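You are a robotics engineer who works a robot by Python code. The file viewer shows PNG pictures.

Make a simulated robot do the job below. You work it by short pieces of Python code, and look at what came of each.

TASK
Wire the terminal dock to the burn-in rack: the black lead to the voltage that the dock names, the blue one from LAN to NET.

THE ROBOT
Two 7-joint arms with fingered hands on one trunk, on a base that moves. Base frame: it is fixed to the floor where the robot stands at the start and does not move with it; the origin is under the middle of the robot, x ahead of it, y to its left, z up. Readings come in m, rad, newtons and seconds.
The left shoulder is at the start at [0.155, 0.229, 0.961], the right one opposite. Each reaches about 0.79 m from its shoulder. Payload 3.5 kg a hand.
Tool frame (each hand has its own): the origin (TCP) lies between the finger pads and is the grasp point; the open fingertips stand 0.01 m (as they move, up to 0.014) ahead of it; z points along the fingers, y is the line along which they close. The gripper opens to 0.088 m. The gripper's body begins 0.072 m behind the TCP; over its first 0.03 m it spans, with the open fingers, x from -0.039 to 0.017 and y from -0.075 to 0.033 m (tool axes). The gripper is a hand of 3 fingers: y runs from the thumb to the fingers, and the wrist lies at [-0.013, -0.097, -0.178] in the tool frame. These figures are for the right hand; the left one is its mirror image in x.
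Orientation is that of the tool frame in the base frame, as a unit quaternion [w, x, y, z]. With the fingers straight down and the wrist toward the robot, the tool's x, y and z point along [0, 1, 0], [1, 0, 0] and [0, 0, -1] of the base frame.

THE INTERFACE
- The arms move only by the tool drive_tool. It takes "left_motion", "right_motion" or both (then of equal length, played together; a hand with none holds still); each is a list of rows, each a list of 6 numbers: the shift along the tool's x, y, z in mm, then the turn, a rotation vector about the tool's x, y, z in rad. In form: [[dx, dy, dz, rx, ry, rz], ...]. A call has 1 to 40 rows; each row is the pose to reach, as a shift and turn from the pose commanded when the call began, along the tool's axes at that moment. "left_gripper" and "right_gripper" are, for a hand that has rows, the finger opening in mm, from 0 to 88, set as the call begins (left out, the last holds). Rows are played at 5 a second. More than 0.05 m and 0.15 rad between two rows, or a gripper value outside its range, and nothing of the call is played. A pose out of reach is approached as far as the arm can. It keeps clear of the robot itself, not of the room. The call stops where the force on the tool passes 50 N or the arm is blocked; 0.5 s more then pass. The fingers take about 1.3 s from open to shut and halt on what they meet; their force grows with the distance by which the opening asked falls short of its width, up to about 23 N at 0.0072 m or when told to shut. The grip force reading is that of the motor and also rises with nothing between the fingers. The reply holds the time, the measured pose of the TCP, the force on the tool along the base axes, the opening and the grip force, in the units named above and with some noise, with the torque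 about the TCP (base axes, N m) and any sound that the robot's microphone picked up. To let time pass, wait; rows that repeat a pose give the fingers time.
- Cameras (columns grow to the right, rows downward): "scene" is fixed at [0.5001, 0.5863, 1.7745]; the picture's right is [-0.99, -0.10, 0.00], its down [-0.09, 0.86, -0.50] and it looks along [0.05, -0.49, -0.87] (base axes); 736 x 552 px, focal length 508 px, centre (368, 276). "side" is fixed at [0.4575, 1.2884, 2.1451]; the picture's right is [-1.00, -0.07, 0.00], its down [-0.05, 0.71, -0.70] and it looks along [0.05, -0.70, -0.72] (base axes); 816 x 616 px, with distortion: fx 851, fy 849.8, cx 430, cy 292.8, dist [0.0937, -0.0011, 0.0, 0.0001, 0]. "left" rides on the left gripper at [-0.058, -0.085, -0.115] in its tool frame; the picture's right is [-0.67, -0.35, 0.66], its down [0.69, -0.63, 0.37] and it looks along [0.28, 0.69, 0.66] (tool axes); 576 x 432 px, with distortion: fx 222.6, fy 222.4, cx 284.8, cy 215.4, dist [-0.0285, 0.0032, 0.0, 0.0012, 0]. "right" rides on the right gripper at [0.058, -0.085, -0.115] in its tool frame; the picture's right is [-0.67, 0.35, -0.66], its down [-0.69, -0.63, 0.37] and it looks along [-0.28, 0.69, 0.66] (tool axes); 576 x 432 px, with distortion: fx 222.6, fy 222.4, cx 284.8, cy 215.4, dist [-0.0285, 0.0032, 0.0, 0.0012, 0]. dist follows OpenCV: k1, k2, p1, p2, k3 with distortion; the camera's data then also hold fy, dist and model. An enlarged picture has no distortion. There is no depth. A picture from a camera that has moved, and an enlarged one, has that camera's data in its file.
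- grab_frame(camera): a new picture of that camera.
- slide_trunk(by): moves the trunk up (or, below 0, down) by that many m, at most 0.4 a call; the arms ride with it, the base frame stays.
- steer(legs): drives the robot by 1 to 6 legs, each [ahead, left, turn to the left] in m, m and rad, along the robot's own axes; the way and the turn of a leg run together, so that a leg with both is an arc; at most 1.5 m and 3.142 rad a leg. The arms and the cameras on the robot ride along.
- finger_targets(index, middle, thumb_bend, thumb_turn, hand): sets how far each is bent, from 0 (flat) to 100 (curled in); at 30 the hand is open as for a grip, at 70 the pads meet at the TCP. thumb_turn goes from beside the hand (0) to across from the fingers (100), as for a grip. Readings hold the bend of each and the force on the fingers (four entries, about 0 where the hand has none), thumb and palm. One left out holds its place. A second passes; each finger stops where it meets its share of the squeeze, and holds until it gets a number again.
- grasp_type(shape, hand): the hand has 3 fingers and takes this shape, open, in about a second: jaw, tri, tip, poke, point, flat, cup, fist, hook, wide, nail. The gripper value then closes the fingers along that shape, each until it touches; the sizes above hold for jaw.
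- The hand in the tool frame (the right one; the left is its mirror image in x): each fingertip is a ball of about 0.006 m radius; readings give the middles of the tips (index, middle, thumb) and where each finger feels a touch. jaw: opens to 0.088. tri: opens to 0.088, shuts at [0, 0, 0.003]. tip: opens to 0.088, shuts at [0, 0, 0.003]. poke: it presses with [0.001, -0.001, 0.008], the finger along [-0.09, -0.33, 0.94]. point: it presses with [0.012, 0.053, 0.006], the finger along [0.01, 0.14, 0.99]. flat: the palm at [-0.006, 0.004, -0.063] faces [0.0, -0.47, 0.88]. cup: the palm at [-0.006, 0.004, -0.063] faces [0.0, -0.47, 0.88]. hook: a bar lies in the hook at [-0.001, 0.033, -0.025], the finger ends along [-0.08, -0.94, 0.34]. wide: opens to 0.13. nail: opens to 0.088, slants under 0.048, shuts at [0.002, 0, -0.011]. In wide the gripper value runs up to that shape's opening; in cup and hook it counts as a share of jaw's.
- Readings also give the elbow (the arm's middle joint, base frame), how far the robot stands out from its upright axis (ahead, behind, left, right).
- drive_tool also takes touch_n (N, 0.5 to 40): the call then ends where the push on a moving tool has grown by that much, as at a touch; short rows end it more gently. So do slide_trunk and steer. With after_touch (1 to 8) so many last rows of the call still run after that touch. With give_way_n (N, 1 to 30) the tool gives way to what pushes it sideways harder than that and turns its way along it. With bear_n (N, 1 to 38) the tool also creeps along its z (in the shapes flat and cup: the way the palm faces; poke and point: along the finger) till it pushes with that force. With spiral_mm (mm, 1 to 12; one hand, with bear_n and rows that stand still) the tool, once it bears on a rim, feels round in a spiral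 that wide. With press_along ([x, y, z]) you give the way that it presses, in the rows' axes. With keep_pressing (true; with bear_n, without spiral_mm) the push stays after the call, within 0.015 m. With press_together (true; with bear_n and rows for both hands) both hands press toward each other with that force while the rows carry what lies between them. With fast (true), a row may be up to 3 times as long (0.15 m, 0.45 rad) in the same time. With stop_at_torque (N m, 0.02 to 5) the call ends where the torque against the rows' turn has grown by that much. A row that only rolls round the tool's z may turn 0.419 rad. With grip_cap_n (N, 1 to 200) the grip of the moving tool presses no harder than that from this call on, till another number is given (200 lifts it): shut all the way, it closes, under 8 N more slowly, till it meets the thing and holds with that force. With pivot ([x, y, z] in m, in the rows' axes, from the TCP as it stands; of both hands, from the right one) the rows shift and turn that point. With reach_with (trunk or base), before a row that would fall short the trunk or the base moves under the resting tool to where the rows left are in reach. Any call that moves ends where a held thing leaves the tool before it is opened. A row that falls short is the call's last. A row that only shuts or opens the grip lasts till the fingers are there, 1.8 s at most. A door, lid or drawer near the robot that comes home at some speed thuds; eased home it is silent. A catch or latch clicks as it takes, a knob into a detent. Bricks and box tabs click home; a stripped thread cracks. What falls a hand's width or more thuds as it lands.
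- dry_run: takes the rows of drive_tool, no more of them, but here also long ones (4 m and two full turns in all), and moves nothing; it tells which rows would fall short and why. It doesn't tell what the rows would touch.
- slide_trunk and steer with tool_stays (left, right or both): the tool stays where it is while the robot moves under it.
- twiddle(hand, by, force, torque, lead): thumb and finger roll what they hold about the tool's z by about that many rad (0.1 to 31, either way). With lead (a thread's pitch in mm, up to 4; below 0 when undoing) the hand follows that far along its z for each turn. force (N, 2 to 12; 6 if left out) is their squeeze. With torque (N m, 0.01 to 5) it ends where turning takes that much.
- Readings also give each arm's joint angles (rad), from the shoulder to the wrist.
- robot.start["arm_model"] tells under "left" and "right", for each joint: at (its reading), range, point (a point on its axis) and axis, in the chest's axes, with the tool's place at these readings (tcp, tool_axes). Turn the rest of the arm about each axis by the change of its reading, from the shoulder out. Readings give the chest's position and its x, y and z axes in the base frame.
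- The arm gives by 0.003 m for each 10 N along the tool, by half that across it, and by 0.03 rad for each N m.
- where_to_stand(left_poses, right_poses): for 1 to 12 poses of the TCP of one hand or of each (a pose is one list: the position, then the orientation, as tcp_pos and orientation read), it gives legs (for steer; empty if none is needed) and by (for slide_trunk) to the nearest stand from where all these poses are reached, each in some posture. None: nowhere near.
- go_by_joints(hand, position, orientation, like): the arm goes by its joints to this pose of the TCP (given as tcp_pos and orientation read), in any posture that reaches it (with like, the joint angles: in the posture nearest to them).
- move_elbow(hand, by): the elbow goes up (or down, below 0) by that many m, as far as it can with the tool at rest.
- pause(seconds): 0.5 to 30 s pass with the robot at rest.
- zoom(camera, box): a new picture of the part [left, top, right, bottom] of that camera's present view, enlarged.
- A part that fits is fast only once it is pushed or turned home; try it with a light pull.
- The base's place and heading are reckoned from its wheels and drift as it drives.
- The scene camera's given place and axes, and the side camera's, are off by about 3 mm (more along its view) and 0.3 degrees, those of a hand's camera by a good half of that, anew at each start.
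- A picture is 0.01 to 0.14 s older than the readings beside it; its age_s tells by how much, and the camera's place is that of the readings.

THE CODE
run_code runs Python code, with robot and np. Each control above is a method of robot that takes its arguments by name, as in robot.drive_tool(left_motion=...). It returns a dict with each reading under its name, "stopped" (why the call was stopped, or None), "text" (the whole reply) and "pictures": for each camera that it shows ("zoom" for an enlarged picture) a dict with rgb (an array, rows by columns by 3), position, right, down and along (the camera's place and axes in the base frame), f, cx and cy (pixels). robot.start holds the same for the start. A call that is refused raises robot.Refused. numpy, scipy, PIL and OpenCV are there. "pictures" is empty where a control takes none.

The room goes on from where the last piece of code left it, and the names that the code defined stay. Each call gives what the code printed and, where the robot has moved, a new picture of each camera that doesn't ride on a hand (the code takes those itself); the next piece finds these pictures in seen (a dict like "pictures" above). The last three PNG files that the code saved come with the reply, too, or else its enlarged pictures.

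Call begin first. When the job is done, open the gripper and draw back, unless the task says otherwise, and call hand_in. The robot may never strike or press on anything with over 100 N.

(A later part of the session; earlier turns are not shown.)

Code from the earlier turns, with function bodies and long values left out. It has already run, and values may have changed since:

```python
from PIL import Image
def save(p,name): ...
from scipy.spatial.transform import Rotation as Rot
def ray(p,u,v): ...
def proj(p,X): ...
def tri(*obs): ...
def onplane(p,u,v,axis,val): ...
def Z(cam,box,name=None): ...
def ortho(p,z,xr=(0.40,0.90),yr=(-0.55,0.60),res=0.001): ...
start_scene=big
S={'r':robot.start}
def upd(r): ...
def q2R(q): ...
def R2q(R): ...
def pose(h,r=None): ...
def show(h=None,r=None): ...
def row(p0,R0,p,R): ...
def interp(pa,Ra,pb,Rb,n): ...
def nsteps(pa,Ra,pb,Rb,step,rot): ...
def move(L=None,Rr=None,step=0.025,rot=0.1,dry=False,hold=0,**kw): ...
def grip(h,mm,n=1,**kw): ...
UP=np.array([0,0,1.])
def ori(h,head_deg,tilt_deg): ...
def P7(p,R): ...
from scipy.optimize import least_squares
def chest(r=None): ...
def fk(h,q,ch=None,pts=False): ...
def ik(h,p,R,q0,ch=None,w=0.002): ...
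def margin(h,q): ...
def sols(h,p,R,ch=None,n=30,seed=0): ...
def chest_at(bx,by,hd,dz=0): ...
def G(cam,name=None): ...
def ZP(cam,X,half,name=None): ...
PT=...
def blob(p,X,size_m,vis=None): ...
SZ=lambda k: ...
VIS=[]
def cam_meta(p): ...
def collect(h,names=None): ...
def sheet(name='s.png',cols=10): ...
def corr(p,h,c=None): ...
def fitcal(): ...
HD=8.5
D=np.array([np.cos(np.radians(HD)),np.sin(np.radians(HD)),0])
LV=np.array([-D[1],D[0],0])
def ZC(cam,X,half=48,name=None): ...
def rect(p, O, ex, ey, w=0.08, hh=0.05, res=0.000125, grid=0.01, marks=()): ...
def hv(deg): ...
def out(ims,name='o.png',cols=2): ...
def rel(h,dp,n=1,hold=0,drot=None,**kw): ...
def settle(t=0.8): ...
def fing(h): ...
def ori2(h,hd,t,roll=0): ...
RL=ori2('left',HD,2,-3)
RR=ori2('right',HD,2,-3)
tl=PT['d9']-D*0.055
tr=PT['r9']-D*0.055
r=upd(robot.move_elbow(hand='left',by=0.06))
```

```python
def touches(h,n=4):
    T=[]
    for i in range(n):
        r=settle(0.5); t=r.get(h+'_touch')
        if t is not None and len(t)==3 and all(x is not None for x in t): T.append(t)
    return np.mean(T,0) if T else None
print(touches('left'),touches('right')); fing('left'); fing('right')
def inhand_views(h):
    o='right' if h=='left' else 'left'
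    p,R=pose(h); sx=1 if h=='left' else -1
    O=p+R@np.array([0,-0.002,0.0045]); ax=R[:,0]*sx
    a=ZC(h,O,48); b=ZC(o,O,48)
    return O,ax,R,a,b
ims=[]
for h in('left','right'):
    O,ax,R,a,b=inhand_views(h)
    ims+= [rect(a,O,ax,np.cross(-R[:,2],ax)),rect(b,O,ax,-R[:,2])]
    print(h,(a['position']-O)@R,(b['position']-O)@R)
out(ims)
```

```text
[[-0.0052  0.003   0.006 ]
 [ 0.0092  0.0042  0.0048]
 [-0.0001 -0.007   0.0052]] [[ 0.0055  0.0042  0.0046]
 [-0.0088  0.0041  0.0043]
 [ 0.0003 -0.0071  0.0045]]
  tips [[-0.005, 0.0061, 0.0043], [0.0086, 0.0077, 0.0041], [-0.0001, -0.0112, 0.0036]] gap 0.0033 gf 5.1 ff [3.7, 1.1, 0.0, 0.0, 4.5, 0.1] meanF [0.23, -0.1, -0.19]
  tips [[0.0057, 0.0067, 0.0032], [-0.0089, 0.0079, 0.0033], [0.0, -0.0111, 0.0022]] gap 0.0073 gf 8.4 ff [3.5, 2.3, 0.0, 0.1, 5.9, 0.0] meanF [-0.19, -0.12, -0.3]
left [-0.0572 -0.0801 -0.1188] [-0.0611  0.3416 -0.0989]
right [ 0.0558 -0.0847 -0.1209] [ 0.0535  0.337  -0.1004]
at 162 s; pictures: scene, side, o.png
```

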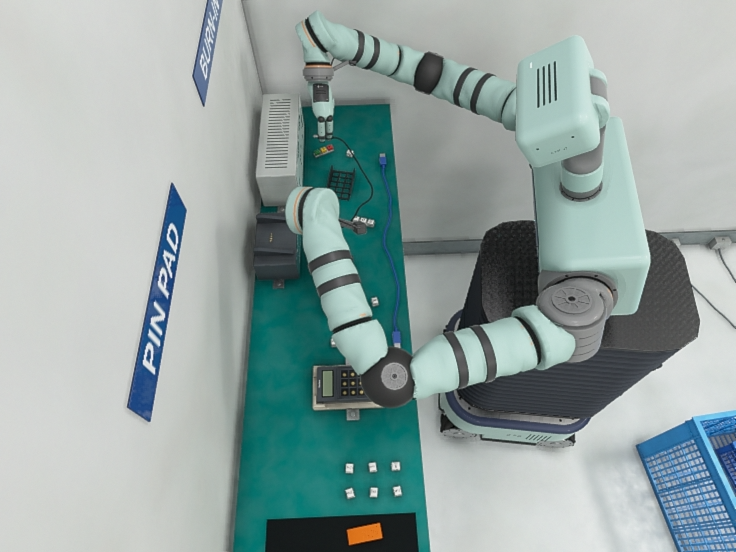

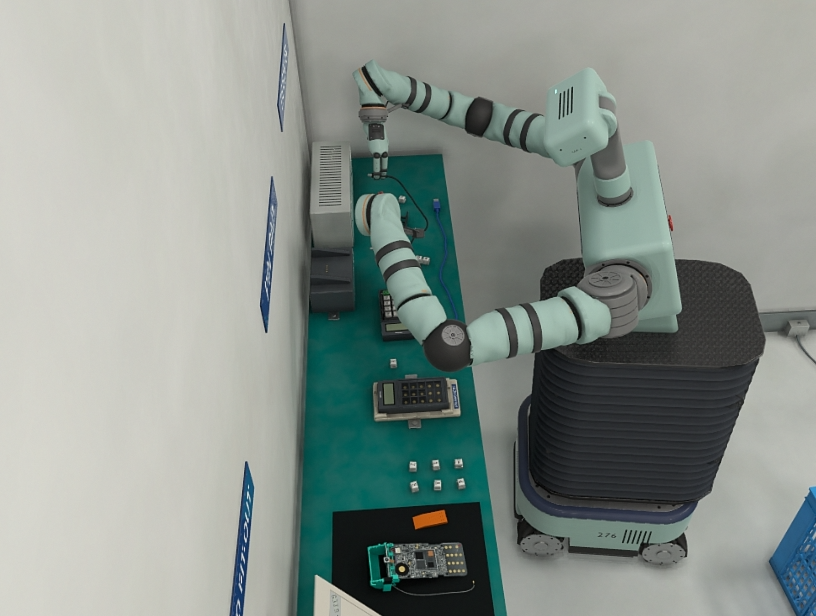

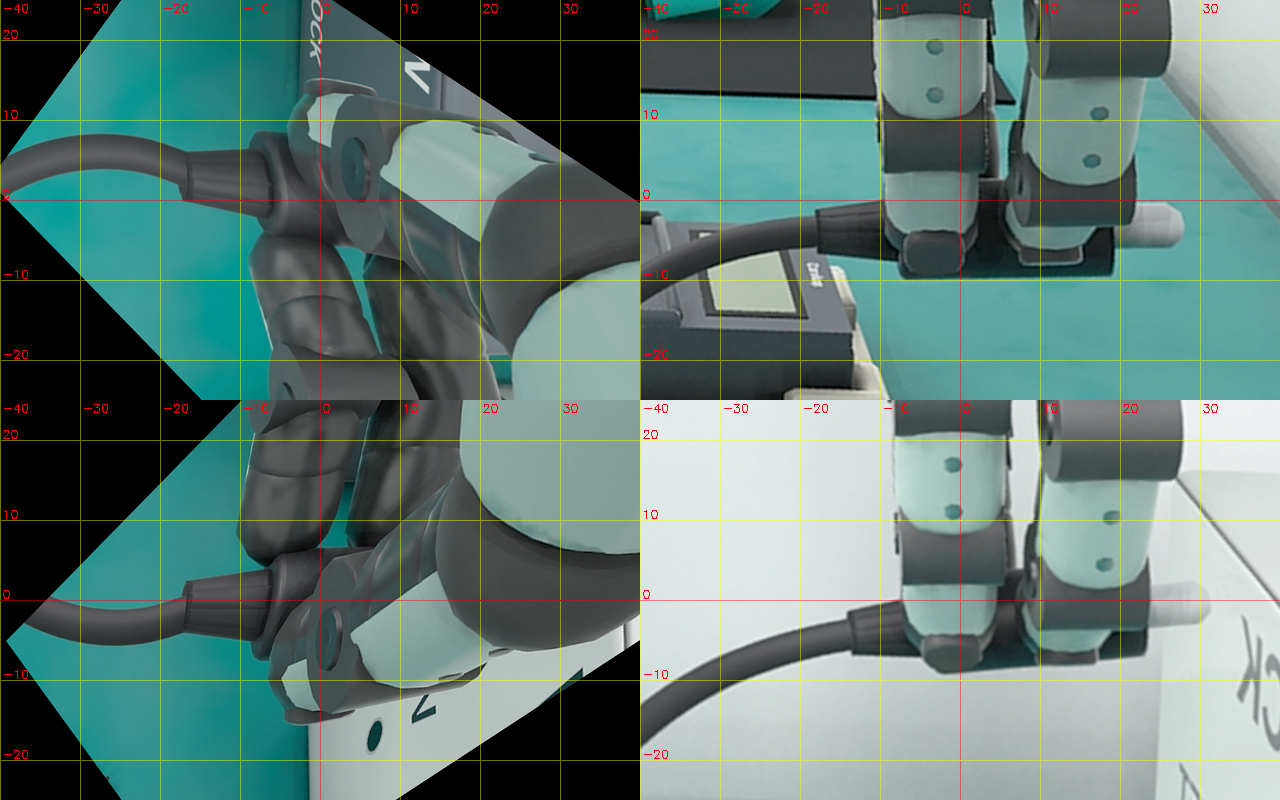

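```python
PT0={k:v.copy() for k,v in PT.items()}
def sight(h,keys=None):
    p=corr(G(h),h); o=[]
    for k,X in PT.items():
        if keys and k not in keys: continue
        if (X-p['position'])@p['along']<0.03: continue
        if (p['position']-X)@(-D)/np.linalg.norm(p['position']-X)<0.2: continue
        u,v=proj(p,X)
        if not(15<u<561 and 15<v<417): continue
        u=np.clip(u,48,576-48); v=np.clip(v,36,432-36)
        z=corr(Z(h,[u-48,v-36,u+48,v+36]),h); b=blob(z,X,SZ(k),VIS)
        if b: o.append((h,k,cam_meta(z),b))
    return o
def relocal(obs,apply=True):
    global D,LV,HD
    c=np.mean([PT0[k] for k in PT0],0)
    def T(x,X): return c+Rot.from_euler('z',x[3]).as_matrix()@(X-c)+x[:3]
    def res(x):
        o=[]
        for h,k,p,b in obs:
            X=T(x,PT0[k]); o+=list((proj(p,X)-np.array(b))*np.linalg.norm(X-p['position'])/p['f']/0.0003)
        return np.r_[o,x[0]/0.01,x[1]/0.01,x[2]/0.0005,x[3]/0.01]
    s_=least_squares(res,np.zeros(4),loss='soft_l1',x_scale=0.001)
    print('shift mm',s_.x[:3]*1000,'deg',np.degrees(s_.x[3]),[(o[0][0],o[1],(v*0.3).round(1).tolist()) for o,v in zip(obs,res(s_.x)[:-4].reshape(-1,2))])
    if apply:
        for k in PT: PT[k]=T(s_.x,PT0[k])
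        HD=8.5+np.degrees(s_.x[3]); D=hv(HD); LV=hv(HD+90)
VIS.clear()
ob=sight('left')+sight('right'); sheet()
relocal(ob)
print(PT['d9'],PT['r9'],HD)
```

```text
shift mm [ 1.1582  0.1746 -0.1451] deg -0.09574968835785443 [('l', 'r9', [0.3, 0.1]), ('l', 'r12', [0.5, -0.0]), ('l', 'd9', [0.4, -0.5]), ('l', 'dLAN', [0.5, -0.3]), ('l', 'rNET', [0.1, -0.3]), ('l', 'rMOD', [0.0, -0.1]), ('r', 'r5', [1.6, 0.3]), ('r', 'r9', [1.7, 0.1]), ('r', 'r12', [1.8, -0.2]), ('r', 'd9', [1.4, 1.0])]
[0.7165 0.0251 0.8371] [ 0.7523 -0.2176  0.8364] 8.404250311642146
at 162 s; pictures: s.png
```

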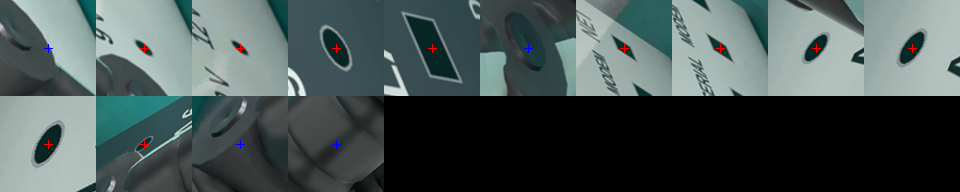

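```python
TIP={'left':np.array([0.028,-0.002,0.0076]),'right':np.array([-0.030,-0.002,0.0045])}
RL=ori2('left',HD,0,-3); RR=ori2('right',HD,1,-3)
tl=PT['d9']-D*0.010-RL@TIP['left']; tr=PT['r9']-D*0.012-RR@TIP['right']
move(L=(tl+UP*0.05,RL),Rr=(tr+UP*0.05,RR),step=0.02)
move(L=(tl,RL),Rr=(tr,RR),step=0.012)
settle(0.8); show(); fing('left'); fing('right'); print(tl,tr); print(S['r'].get('left_touch'),S['r'].get('right_touch'),S['r']['left_elbow'],S['r']['right_elbow'])
a1=ZC('left',PT['d9']-D*0.015,48,'z1.png'); a2=ZC('right',PT['d9']-D*0.015,48,'z2.png')
out([rect(a1,PT['d9'],D,LV,w=0.1),rect(a2,PT['d9'],D,UP,w=0.1)],cols=1)
```

```text
STOPPED: stopped in row 4 (left hand): the held thing left the tool; the commanded pose is now the measured one
left p [0.6779 0.0185 0.8447] x [ 0.988  0.151 -0.008] y [ 0.152 -0.987  0.05 ] F [0.3, 0.0, -0.7] gap 0.0002 gf 8.1 ff [0.0, 0.0, 0.1, 0.0, 0.1, 0.0]
right p [ 0.7121 -0.2223  0.8402] x [-0.989 -0.147 -0.022] y [-0.148  0.987  0.054] F [0.7, 0.6, -0.5] gap 0.0073 gf 7.9 ff [3.4, 2.2, 0.1, 0.0, 5.6, 0.0]
  tips [[-0.0049, 0.0016, 0.0028], [0.0092, 0.0017, 0.0034], [0.0007, -0.0041, 0.0023]] gap 0.0002 gf 8.1 ff [0.0, 0.0, 0.1, 0.0, 0.1, 0.0] meanF [-0.1, 0.16, 0.35]
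  tips [[0.0057, 0.0067, 0.0032], [-0.0089, 0.0079, 0.0033], [-0.0001, -0.0094, 0.0019]] gap 0.0073 gf 7.9 ff [3.4, 2.2, 0.1, 0.0, 5.6, 0.0] meanF [-0.1, 0.13, 0.05]
[0.6791 0.018  0.8448] [ 0.7104 -0.222   0.8405]
None [[0.0051, 0.005, 0.0047], [-0.0086, 0.0041, 0.0044], [-0.0001, -0.0065, 0.0051]] [0.4817, 0.3361, 0.9732] [0.4634, -0.3903, 0.9328]
at 166 s; pictures: scene, side, z1.png, z2.png, o.png
```

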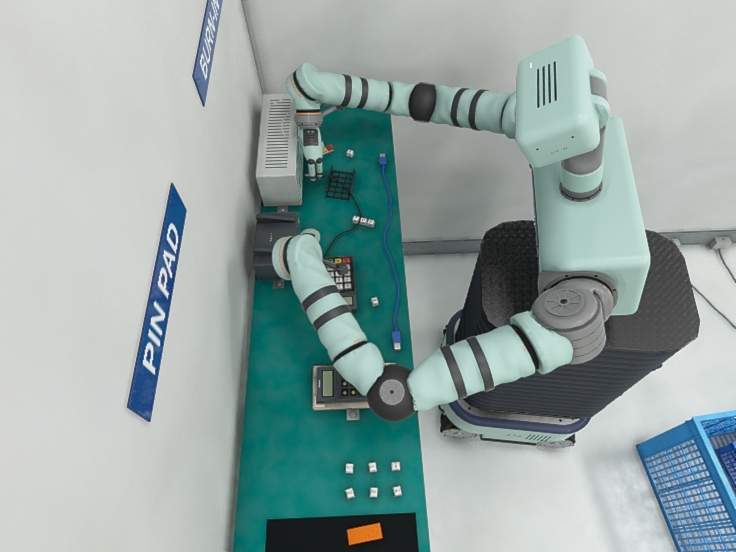

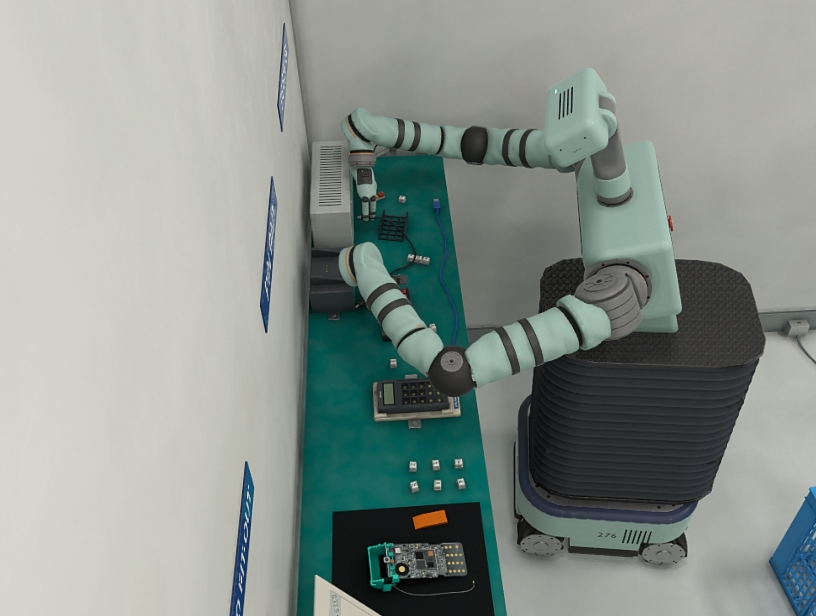

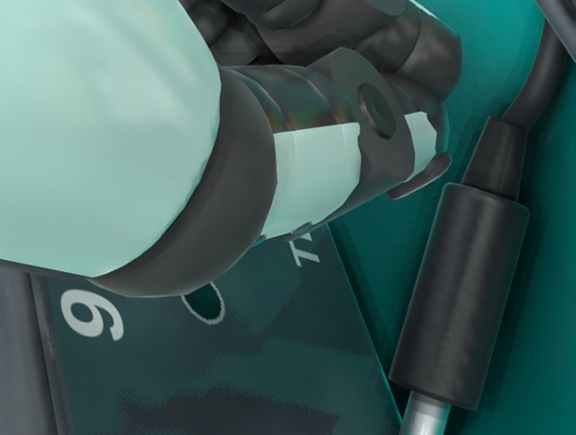

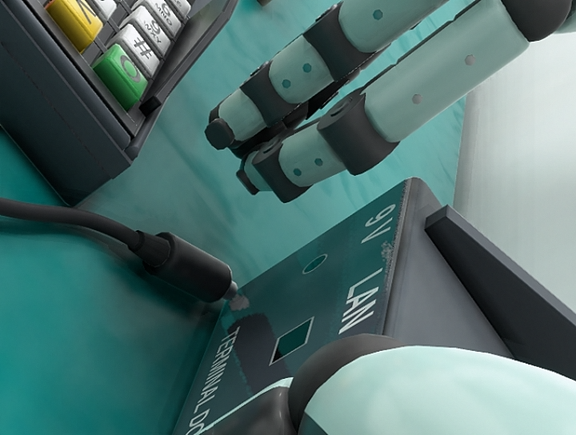

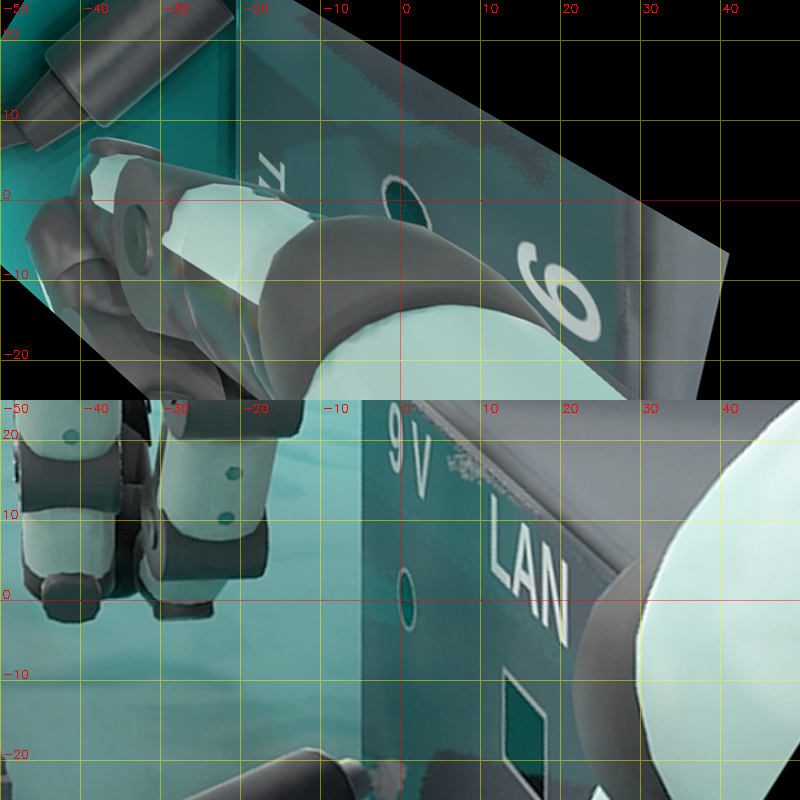

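```python
rel('left',UP*0.04-D*0.01,3); settle(0.6)
a1=ZC('right',PT['r9']-D*0.015,48,'z1.png'); a2=ZC('left',PT['r9']-D*0.015,48,'z2.png'); a3=ZC('scene',PT['r9']-D*0.015,61)
out([rect(a1,PT['r9'],D,LV,w=0.1),rect(a2,PT['r9'],D,UP,w=0.1),rect(a3,PT['r9'],D,LV,w=0.1)],cols=1)
for a in(a1,a2,a3): print((a['position']-PT['r9'])@np.stack([D,LV,UP],1))
show('right'); fing('right'); print(S['r'].get('right_touch'))
```

```text
[-0.0976 -0.0914  0.1146]
[-0.1062  0.332   0.1568]
[-0.132   0.8321  0.9381]
right p [ 0.7116 -0.2228  0.8402] x [-0.989 -0.147 -0.022] y [-0.148  0.987  0.054] F [0.3, 0.6, -0.2] gap 0.0076 gf 4.9 ff [2.4, 1.4, 0.0, 0.0, 3.9, 0.0]
  tips [[0.0031, 0.0074, 0.0028], [-0.0087, 0.0073, 0.0024], [0.0008, -0.0108, 0.0014]] gap 0.0076 gf 4.9 ff [2.4, 1.4, 0.0, 0.0, 3.9, 0.0] meanF [-0.03, -0.19, 0.0]
[[0.005, 0.0042, 0.005], [-0.0092, 0.0028, 0.005], [-0.0008, -0.0063, 0.0038]]
at 168 s; pictures: scene, side, z1.png, z2.png, o.png
```

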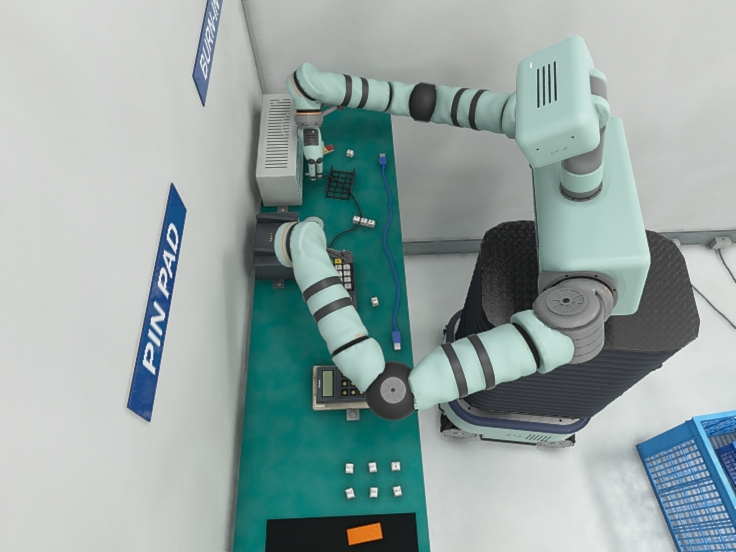

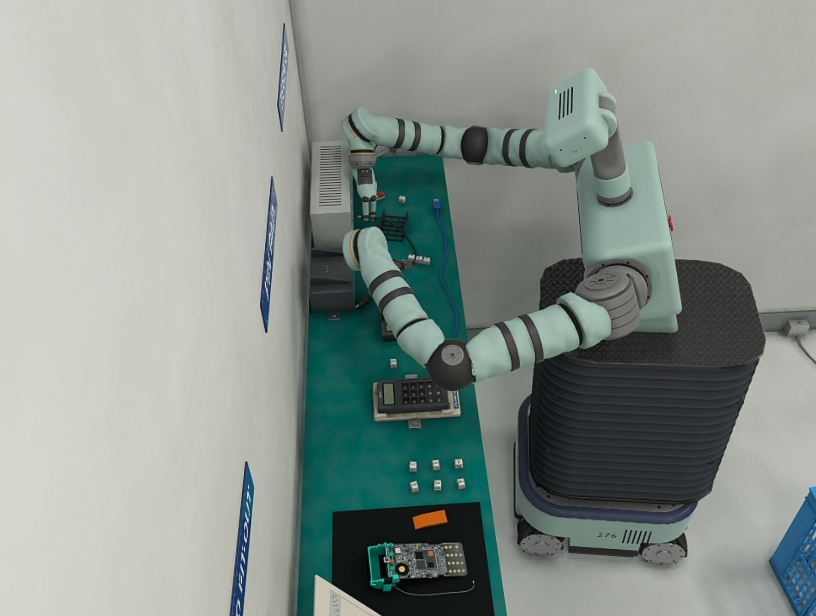

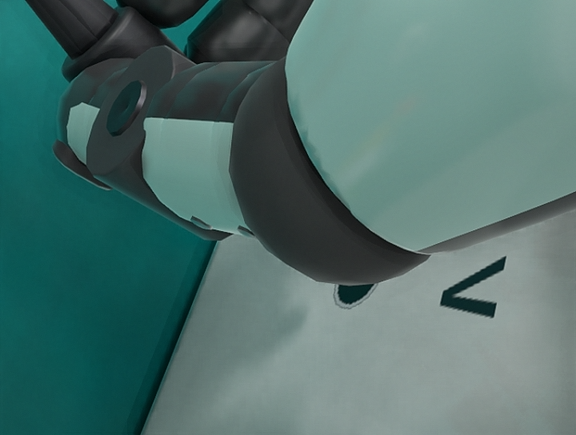

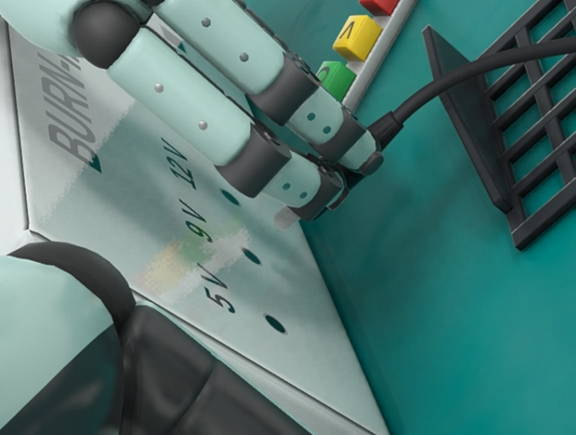

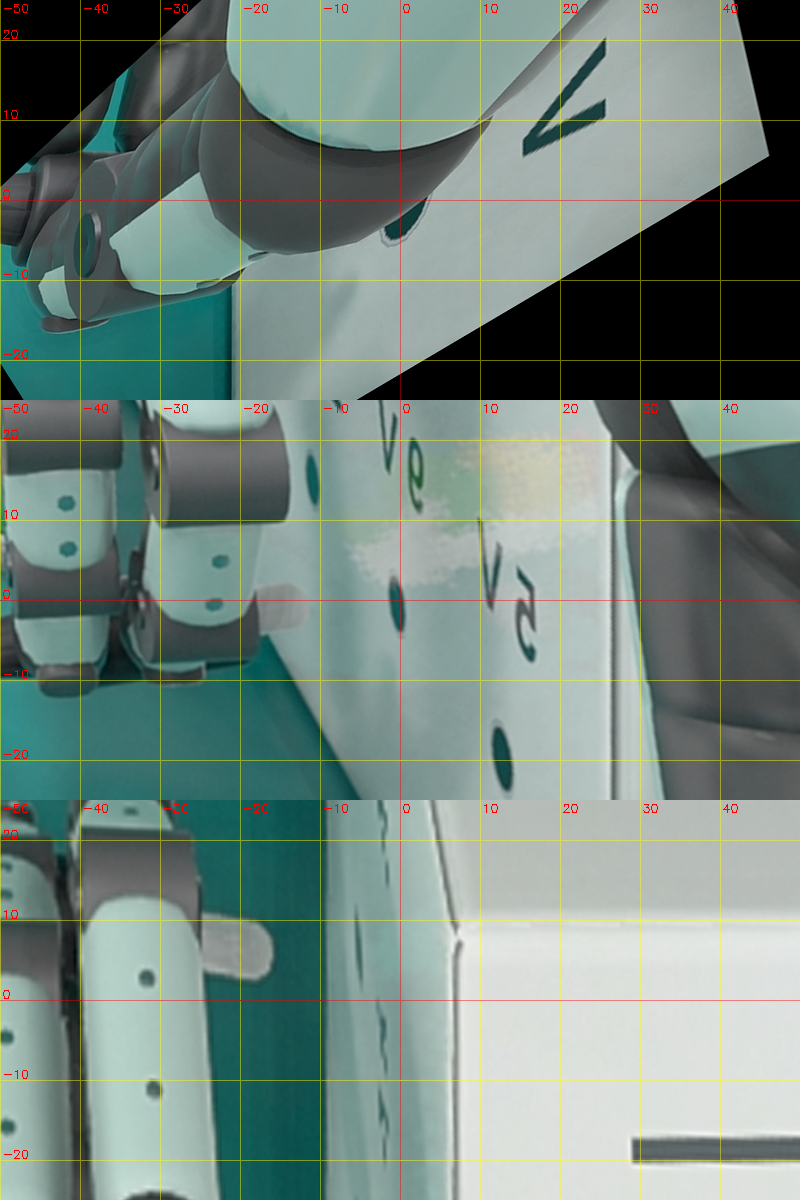

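```python
p0,_=pose('right')
r=rel('right',D*0.019+UP*0.0006,8,touch_n=5); print(r['text'].split('right_tcp_pos')[1][:700])
print('advance',(pose('right')[0]-p0)@D*1000)
a2=ZC('left',PT['r9']-D*0.015,48,'z2.png'); a3=ZC('scene',PT['r9']-D*0.015,61)
out([rect(a2,PT['r9'],D,UP,w=0.1),rect(a3,PT['r9'],D,LV,w=0.1)],cols=1)
print(r['text'].split('chest axes')[1])
```

```text
: [0.7302, -0.2191, 0.8399]
right_orientation: [0.009, -0.076, 0.997, 0.028]
right_ft_force: [-1.5, -0.5, 1.8]
right_moment: [0.0, -0.03, 0.02]
right_finger_gap: 0.0044
right_finger_force: 4.0
right_shape: jaw
right_bend: [70.0, 70.0, 68.0, 100.0]
right_finger forces: [0.0, 0.9, 0.0, 0.1, 1.3, 0.1]
right_fingertips: [[0.0046, 0.0061, 0.0027], [-0.0096, 0.0063, 0.0031], [0.0013, -0.0054, 0.0025]]
right_touch: [-, [-0.0098, 0.0029, 0.0058], [-0.0029, -0.0067, 0.0064]]
right_joint angles: [1.34, 0.716, -0.377, 1.005, 2.318, -2.14, -0.548]
right_elbow: [0.4758, -0.3716, 0.9413]
right joints allow a turn about the tool's z of: [2.793, -0.524]
trunk travel left (down, up): [-0.118, 0.337]
robot x,
advance 18.941042512352904
: [[0.9544, 0.002, -0.2985], [-0.002, 1.0, 0.0003], [0.2985, 0.0004, 0.9544]]
stops so far: 1
at 170 s; pictures: scene, side, z2.png, o.png
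```

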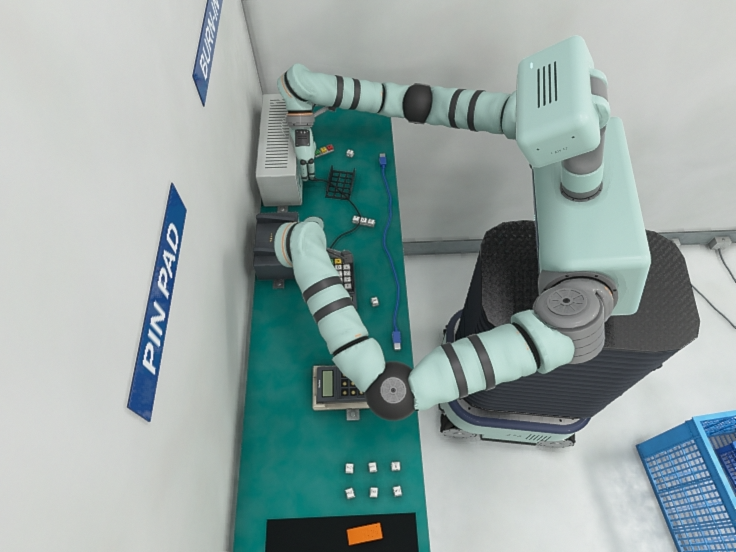

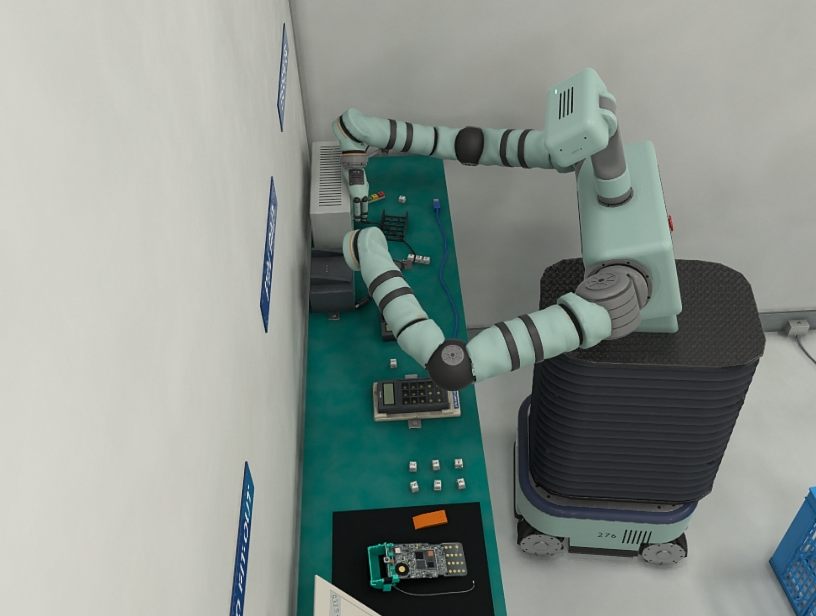

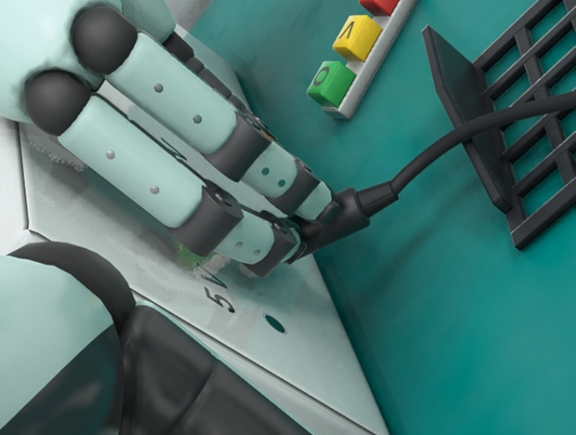

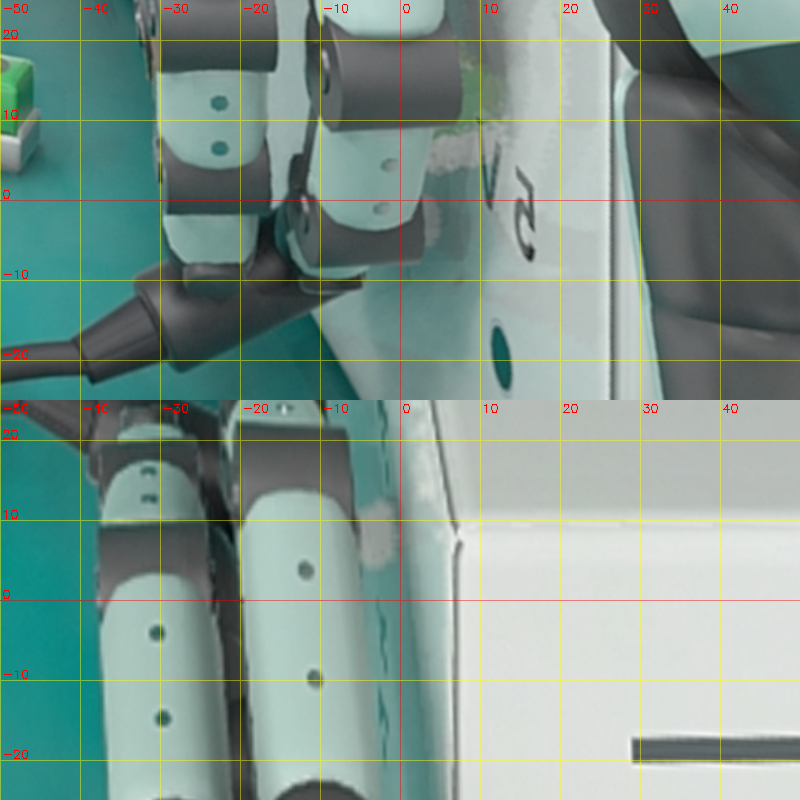

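```python
r=rel('right',-D*0.008-UP*0.018,5); show('right'); fing('right')
grip('right',24,3,grip_cap_n=8)
rel('right',-D*0.015+UP*0.06,5); settle(1.0); show()
Ag=PT['r9']-D*0.035; Ag[2]=0.806
a1=ZC('right',Ag,70,'z1.png'); a2=ZC('left',Ag,48); a3=ZC('scene',Ag,61)
out([rect(a,Ag,D,LV,w=0.14,hh=0.09,res=0.0002) for a in (a1,a2,a3)])
```

```text
right p [ 0.7225 -0.2208  0.8244] x [-0.989 -0.149 -0.024] y [-0.15   0.987  0.05 ] F [-2.6, -0.1, 5.4] gap 0.002 gf 4.7 ff [0.0, 1.5, 0.1, 0.1, 7.1, 0.1]
  tips [[0.0044, 0.0042, 0.0028], [-0.0095, 0.0028, 0.0018], [0.0006, -0.0043, 0.0009]] gap 0.002 gf 4.7 ff [0.0, 1.5, 0.1, 0.1, 7.1, 0.1] meanF None
left p [0.6679 0.0164 0.8826] x [ 0.989  0.149 -0.008] y [ 0.15  -0.987  0.052] F [0.8, -0.6, -1.4] gap 0.0002 gf 8.0 ff [0.0, 0.1, 0.1, 0.1, 0.1, 0.0]
right p [ 0.7076 -0.2244  0.8816] x [-0.989 -0.147 -0.014] y [-0.148  0.987  0.055] F [-0.1, -0.2, -0.8] gap 0.0248 gf 0.0 ff [0.0, 0.0, 0.0, 0.0, 0.0, 0.0]
at 176 s; pictures: scene, side, z1.png, o.png
```

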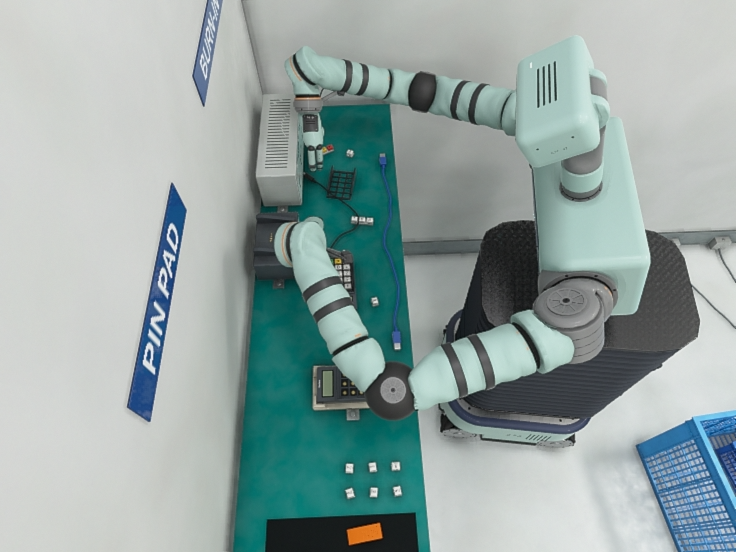

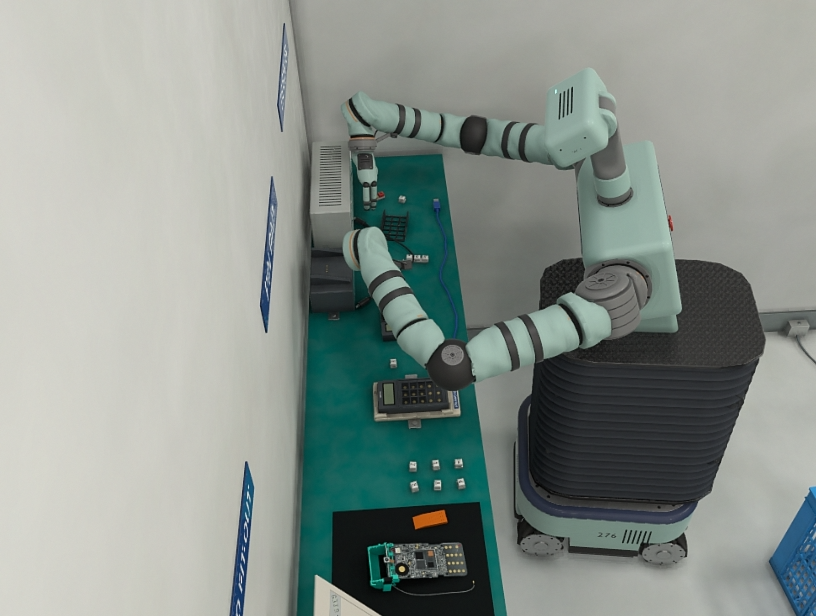

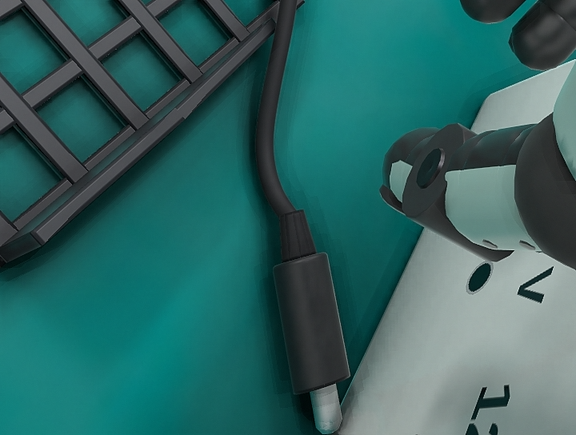

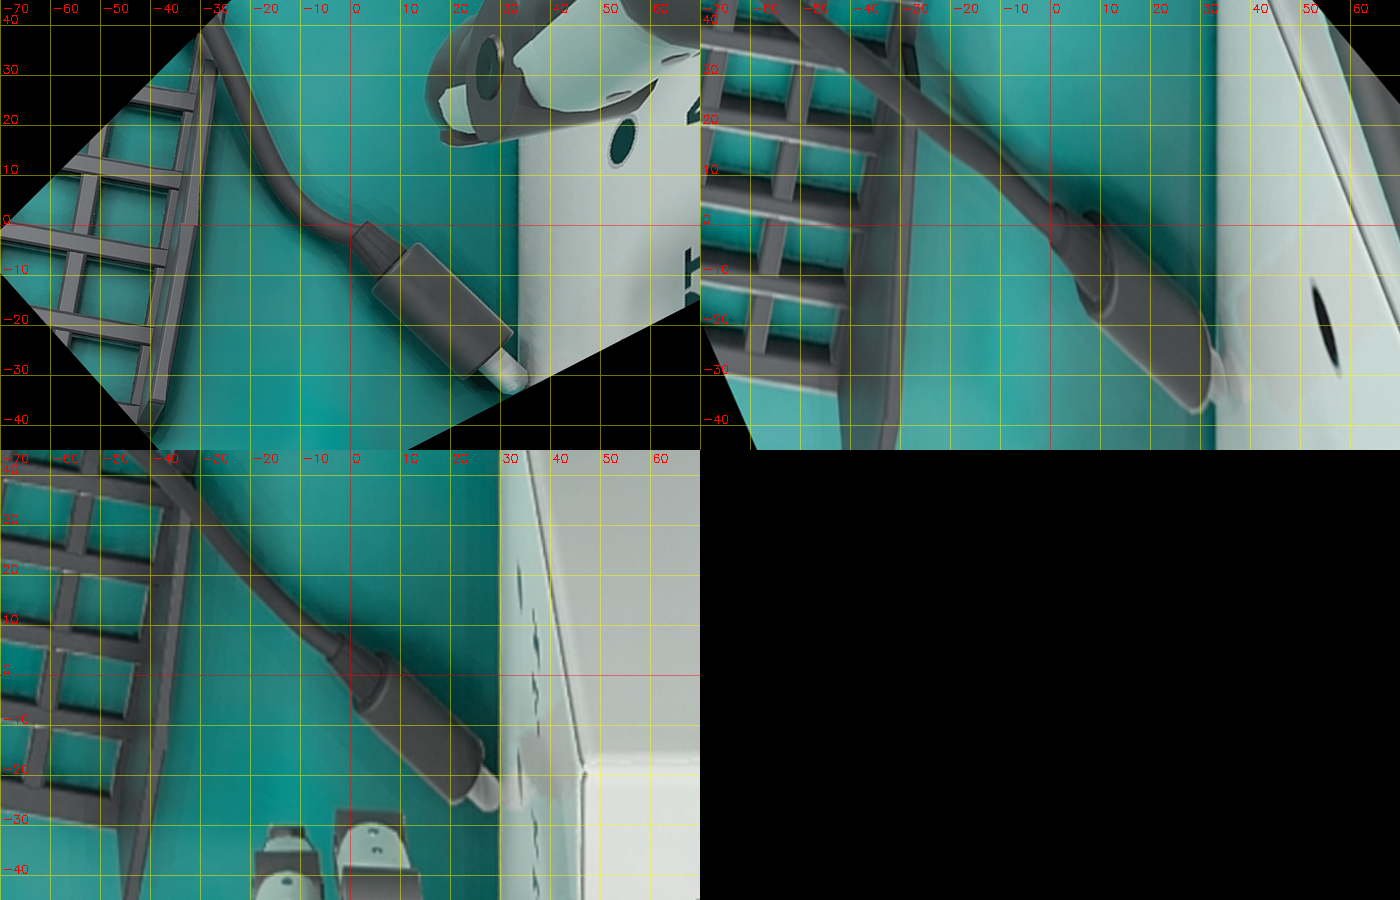

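```python
move(L=([0.60,0.22,0.99],ori('left',40,10)),Rr=([0.64,-0.36,0.97],ori('right',-20,10)),dry=True)
move(L=([0.60,0.22,0.99],ori('left',40,10)),Rr=([0.64,-0.36,0.97],ori('right',-20,10)),step=0.02); settle(1.2); show()
sc=Z('scene',[240,130,420,330])
def ortho2(p,z=0.803): return ortho(p,z,xr=(0.50,0.80),yr=(-0.42,0.16),res=0.0005)
Image.fromarray(np.vstack([ortho2(start_scene),ortho2(sc)])).save('o.png')
gl=corr(G('left','l.png'),'left'); gr=corr(G('right','r.png'),'right')
```

```text
every row is in reach
left fingertips at the last pose, as now bent (base frame): [[0.598, 0.217, 0.987], [0.609, 0.225, 0.99], [0.599, 0.224, 0.989]]
right fingertips at the last pose, as now bent (base frame): [[0.642, -0.339, 0.967], [0.655, -0.344, 0.969], [0.634, -0.375, 0.969]]
STOPPED: stopped in row 12 (right hand): the arm was blocked; the commanded pose is now the measured one
left p [0.6055 0.2094 0.9846] x [0.783 0.6   0.166] y [ 0.608 -0.794  0.001] F [0.0, -0.6, -0.1] gap 0.0002 gf 8.2 ff [0.0, 0.0, 0.0, 0.0, 0.0, 0.0]
right p [ 0.6442 -0.3465  0.9649] x [-0.936  0.308 -0.168] y [ 0.313  0.95  -0.005] F [-0.6, 0.2, 0.2] gap 0.0248 gf 0.0 ff [0.0, 0.0, 0.0, 0.0, 0.0, 0.1]
at 180 s; pictures: scene, side, o.png, l.png, r.png
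```

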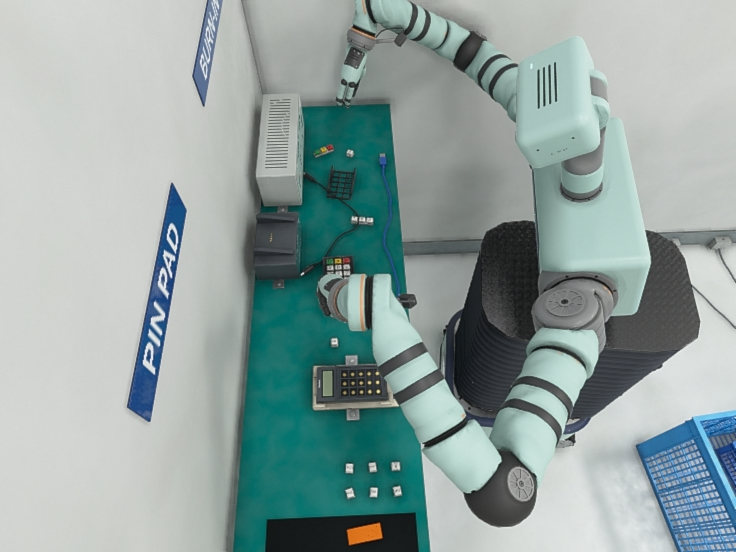

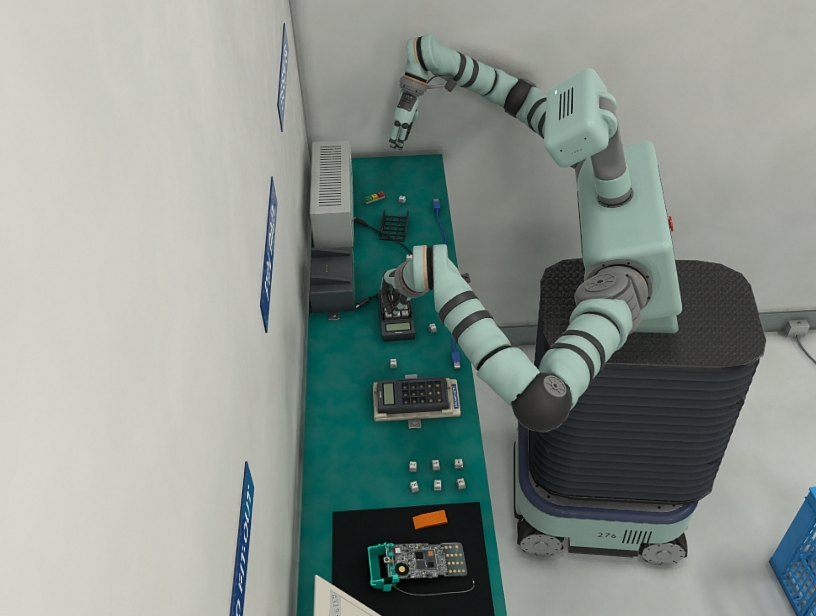

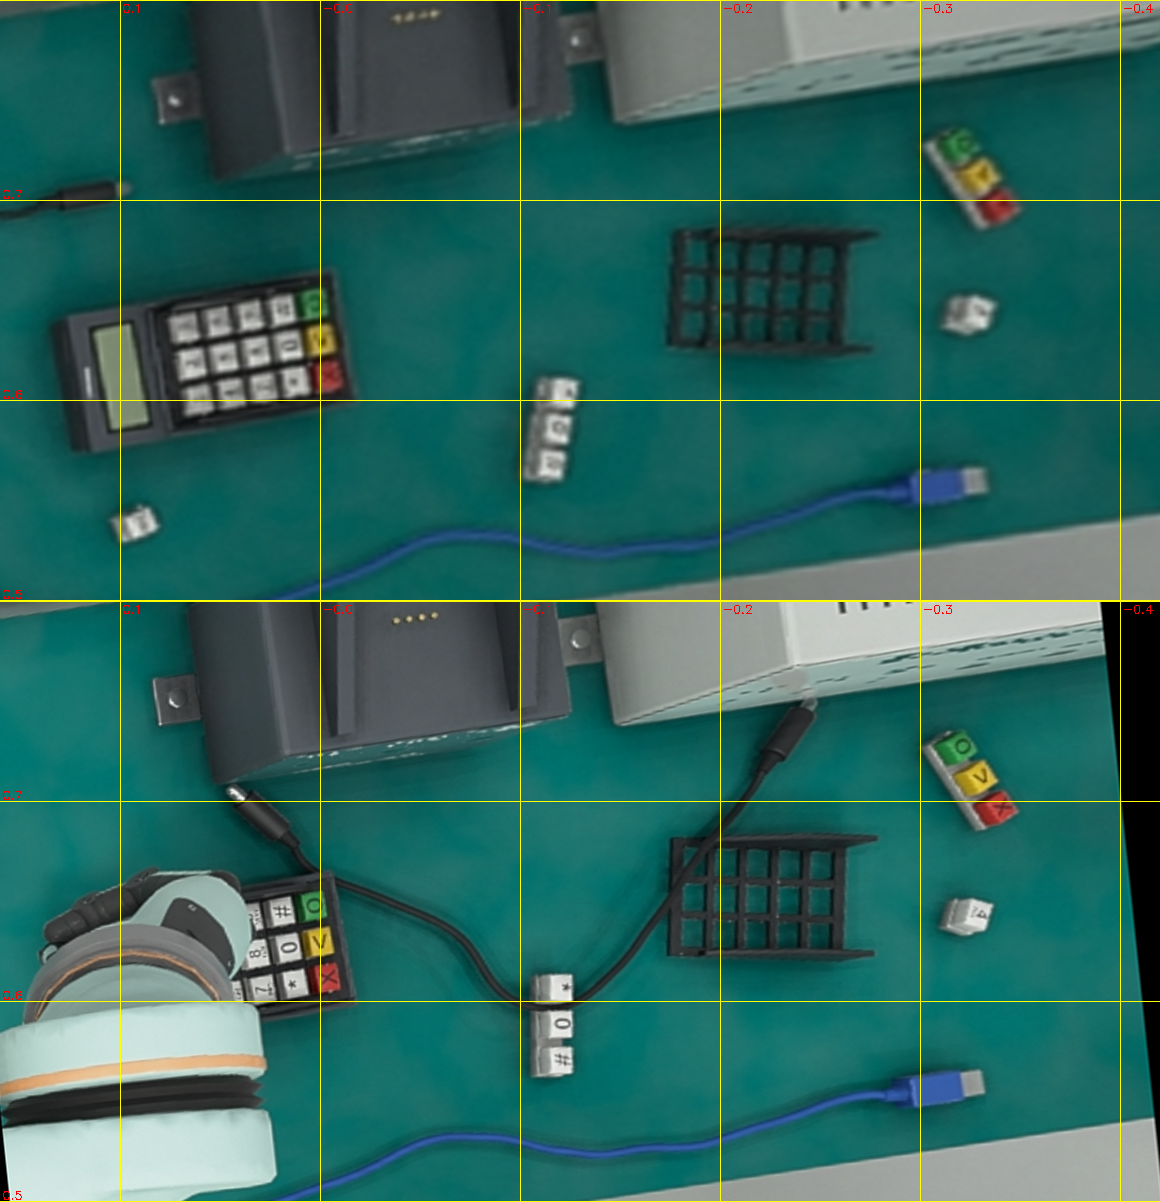

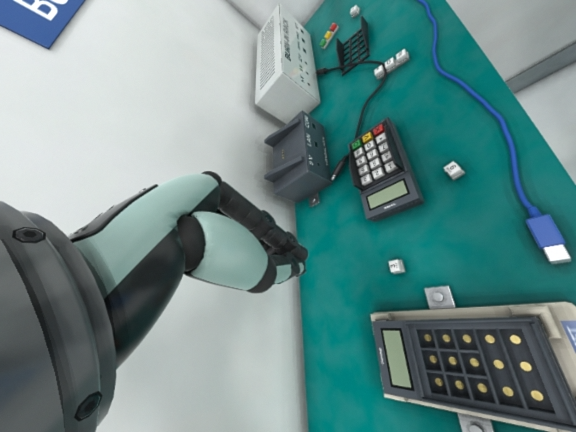

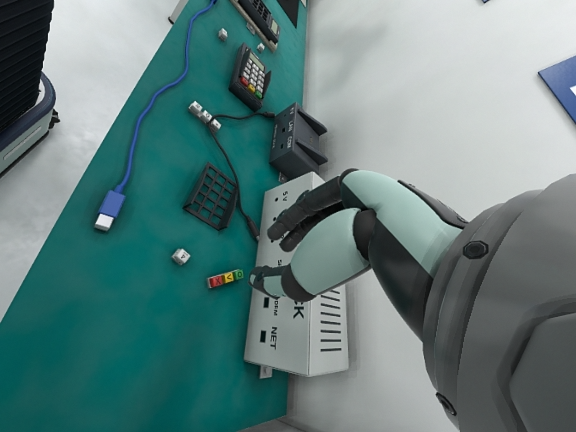

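```python
ps0=robot.start['pictures']['scene']; pd0=robot.start['pictures']['side']
for px in [(410,255),(460,254),(700,247),(730,245)]: print('scene floor line',onplane(ps0,*px,2,0.0))
for px in [(475,347),(540,343),(810,328)]: print('side floor line',onplane(pd0,*px,2,0.0))
for px in [(305,106),(390,104)]: print('bench end',onplane(ps0,*px,2,0.8))
p,R,P=fk('right',S['r']['right_joint angles'],pts=True); print(P,S['r']['right_joint angles'],S['r']['right_elbow'],S['r']['stands out'],S['r']['robot x, y, heading'])
print(S['r']['text'])
w=Z('side',[360,10,600,190],'z1.png')
```

```text
scene floor line [ 0.4449 -0.5439  0.    ]
scene floor line [ 0.24   -0.5703  0.    ]
scene floor line [-0.7527 -0.7094  0.    ]
scene floor line [-0.8794 -0.7327  0.    ]
side floor line [ 0.4446 -0.5527  0.    ]
side floor line [ 0.2303 -0.5864  0.    ]
side floor line [-0.6591 -0.7219  0.    ]
bench end [ 0.7861 -0.4851  0.8   ]
bench end [ 0.5555 -0.5172  0.8   ]
[[ 0.1881 -0.1926  1.0182]
 [ 0.2073 -0.2571  1.0221]
 [ 0.2481 -0.3363  1.0071]
 [ 0.3657 -0.5126  0.988 ]
 [ 0.4483 -0.5037  1.0361]
 [ 0.5923 -0.4324  1.1456]
 [ 0.6097 -0.4034  1.1023]] [1.035, 1.281, -0.105, 1.651, 2.391, -1.934, -0.117] [0.3644, -0.513, 0.9848] [0.58, 0.239, 0.567, 0.566] [0.0889, -0.0216, 0.002]
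time: 179.9
left_tcp_pos: [0.6055, 0.2094, 0.9846]
left_orientation: [-0.026, 0.944, 0.32, 0.079]
left_ft_force: [0.0, -0.6, -0.1]
left_mean force: [-0.09, 0.02, 0.04]
left_moment: [0.01, 0.03, 0.03]
left_finger_gap: 0.0002
left_finger_force: 8.2
left_shape: jaw
left_bend: [70.0, 71.0, 70.0, 100.0]
left_finger forces: [0.0, 0.0, 0.0, 0.0, 0.0, 0.0]
left_fingertips: [[-0.0049, 0.0016, 0.0028], [0.0092, 0.0017, 0.0034], [0.0007, -0.0041, 0.0023]]
left_joint angles: [1.475, 1.576, -0.73, 2.077, 2.122, -1.368, 0.37]
left_elbow: [0.3427, 0.4787, 1.0888]
right_tcp_pos: [0.6442, -0.3465, 0.9649]
right_orientation: [0.083, 0.158, 0.984, -0.016]
right_ft_force: [-0.6, 0.2, 0.2]
right_mean force: [-0.03, -0.13, 0.35]
right_moment: [0.01, 0.01, -0.03]
right_finger_gap: 0.0248
right_finger_force: 0.0
right_shape: jaw
right_bend: [59.0, 59.0, 59.0, 100.0]
right_finger forces: [0.0, 0.0, 0.0, 0.0, 0.0, 0.1]
right_fingertips: [[0.0051, 0.0179, 0.0026], [-0.0092, 0.0182, 0.0031], [0.0006, -0.0198, 0.0021]]
right_joint angles: [1.035, 1.281, -0.105, 1.651, 2.391, -1.934, -0.117]
right_elbow: [0.3644, -0.513, 0.9848]
trunk travel left (down, up): [-0.117, 0.338]
robot x, y, heading: [0.0889, -0.0216, 0.002]
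stands out: [0.58, 0.239, 0.567, 0.566]
chest position: [0.1539, -0.0195, 1.0289]
chest axes: [[0.9542, 0.0019, -0.2991], [-0.0021, 1.0, -0.0002], [0.2991, 0.0008, 0.9542]]
stops so far: 2
at 180 s; pictures: z1.png
```

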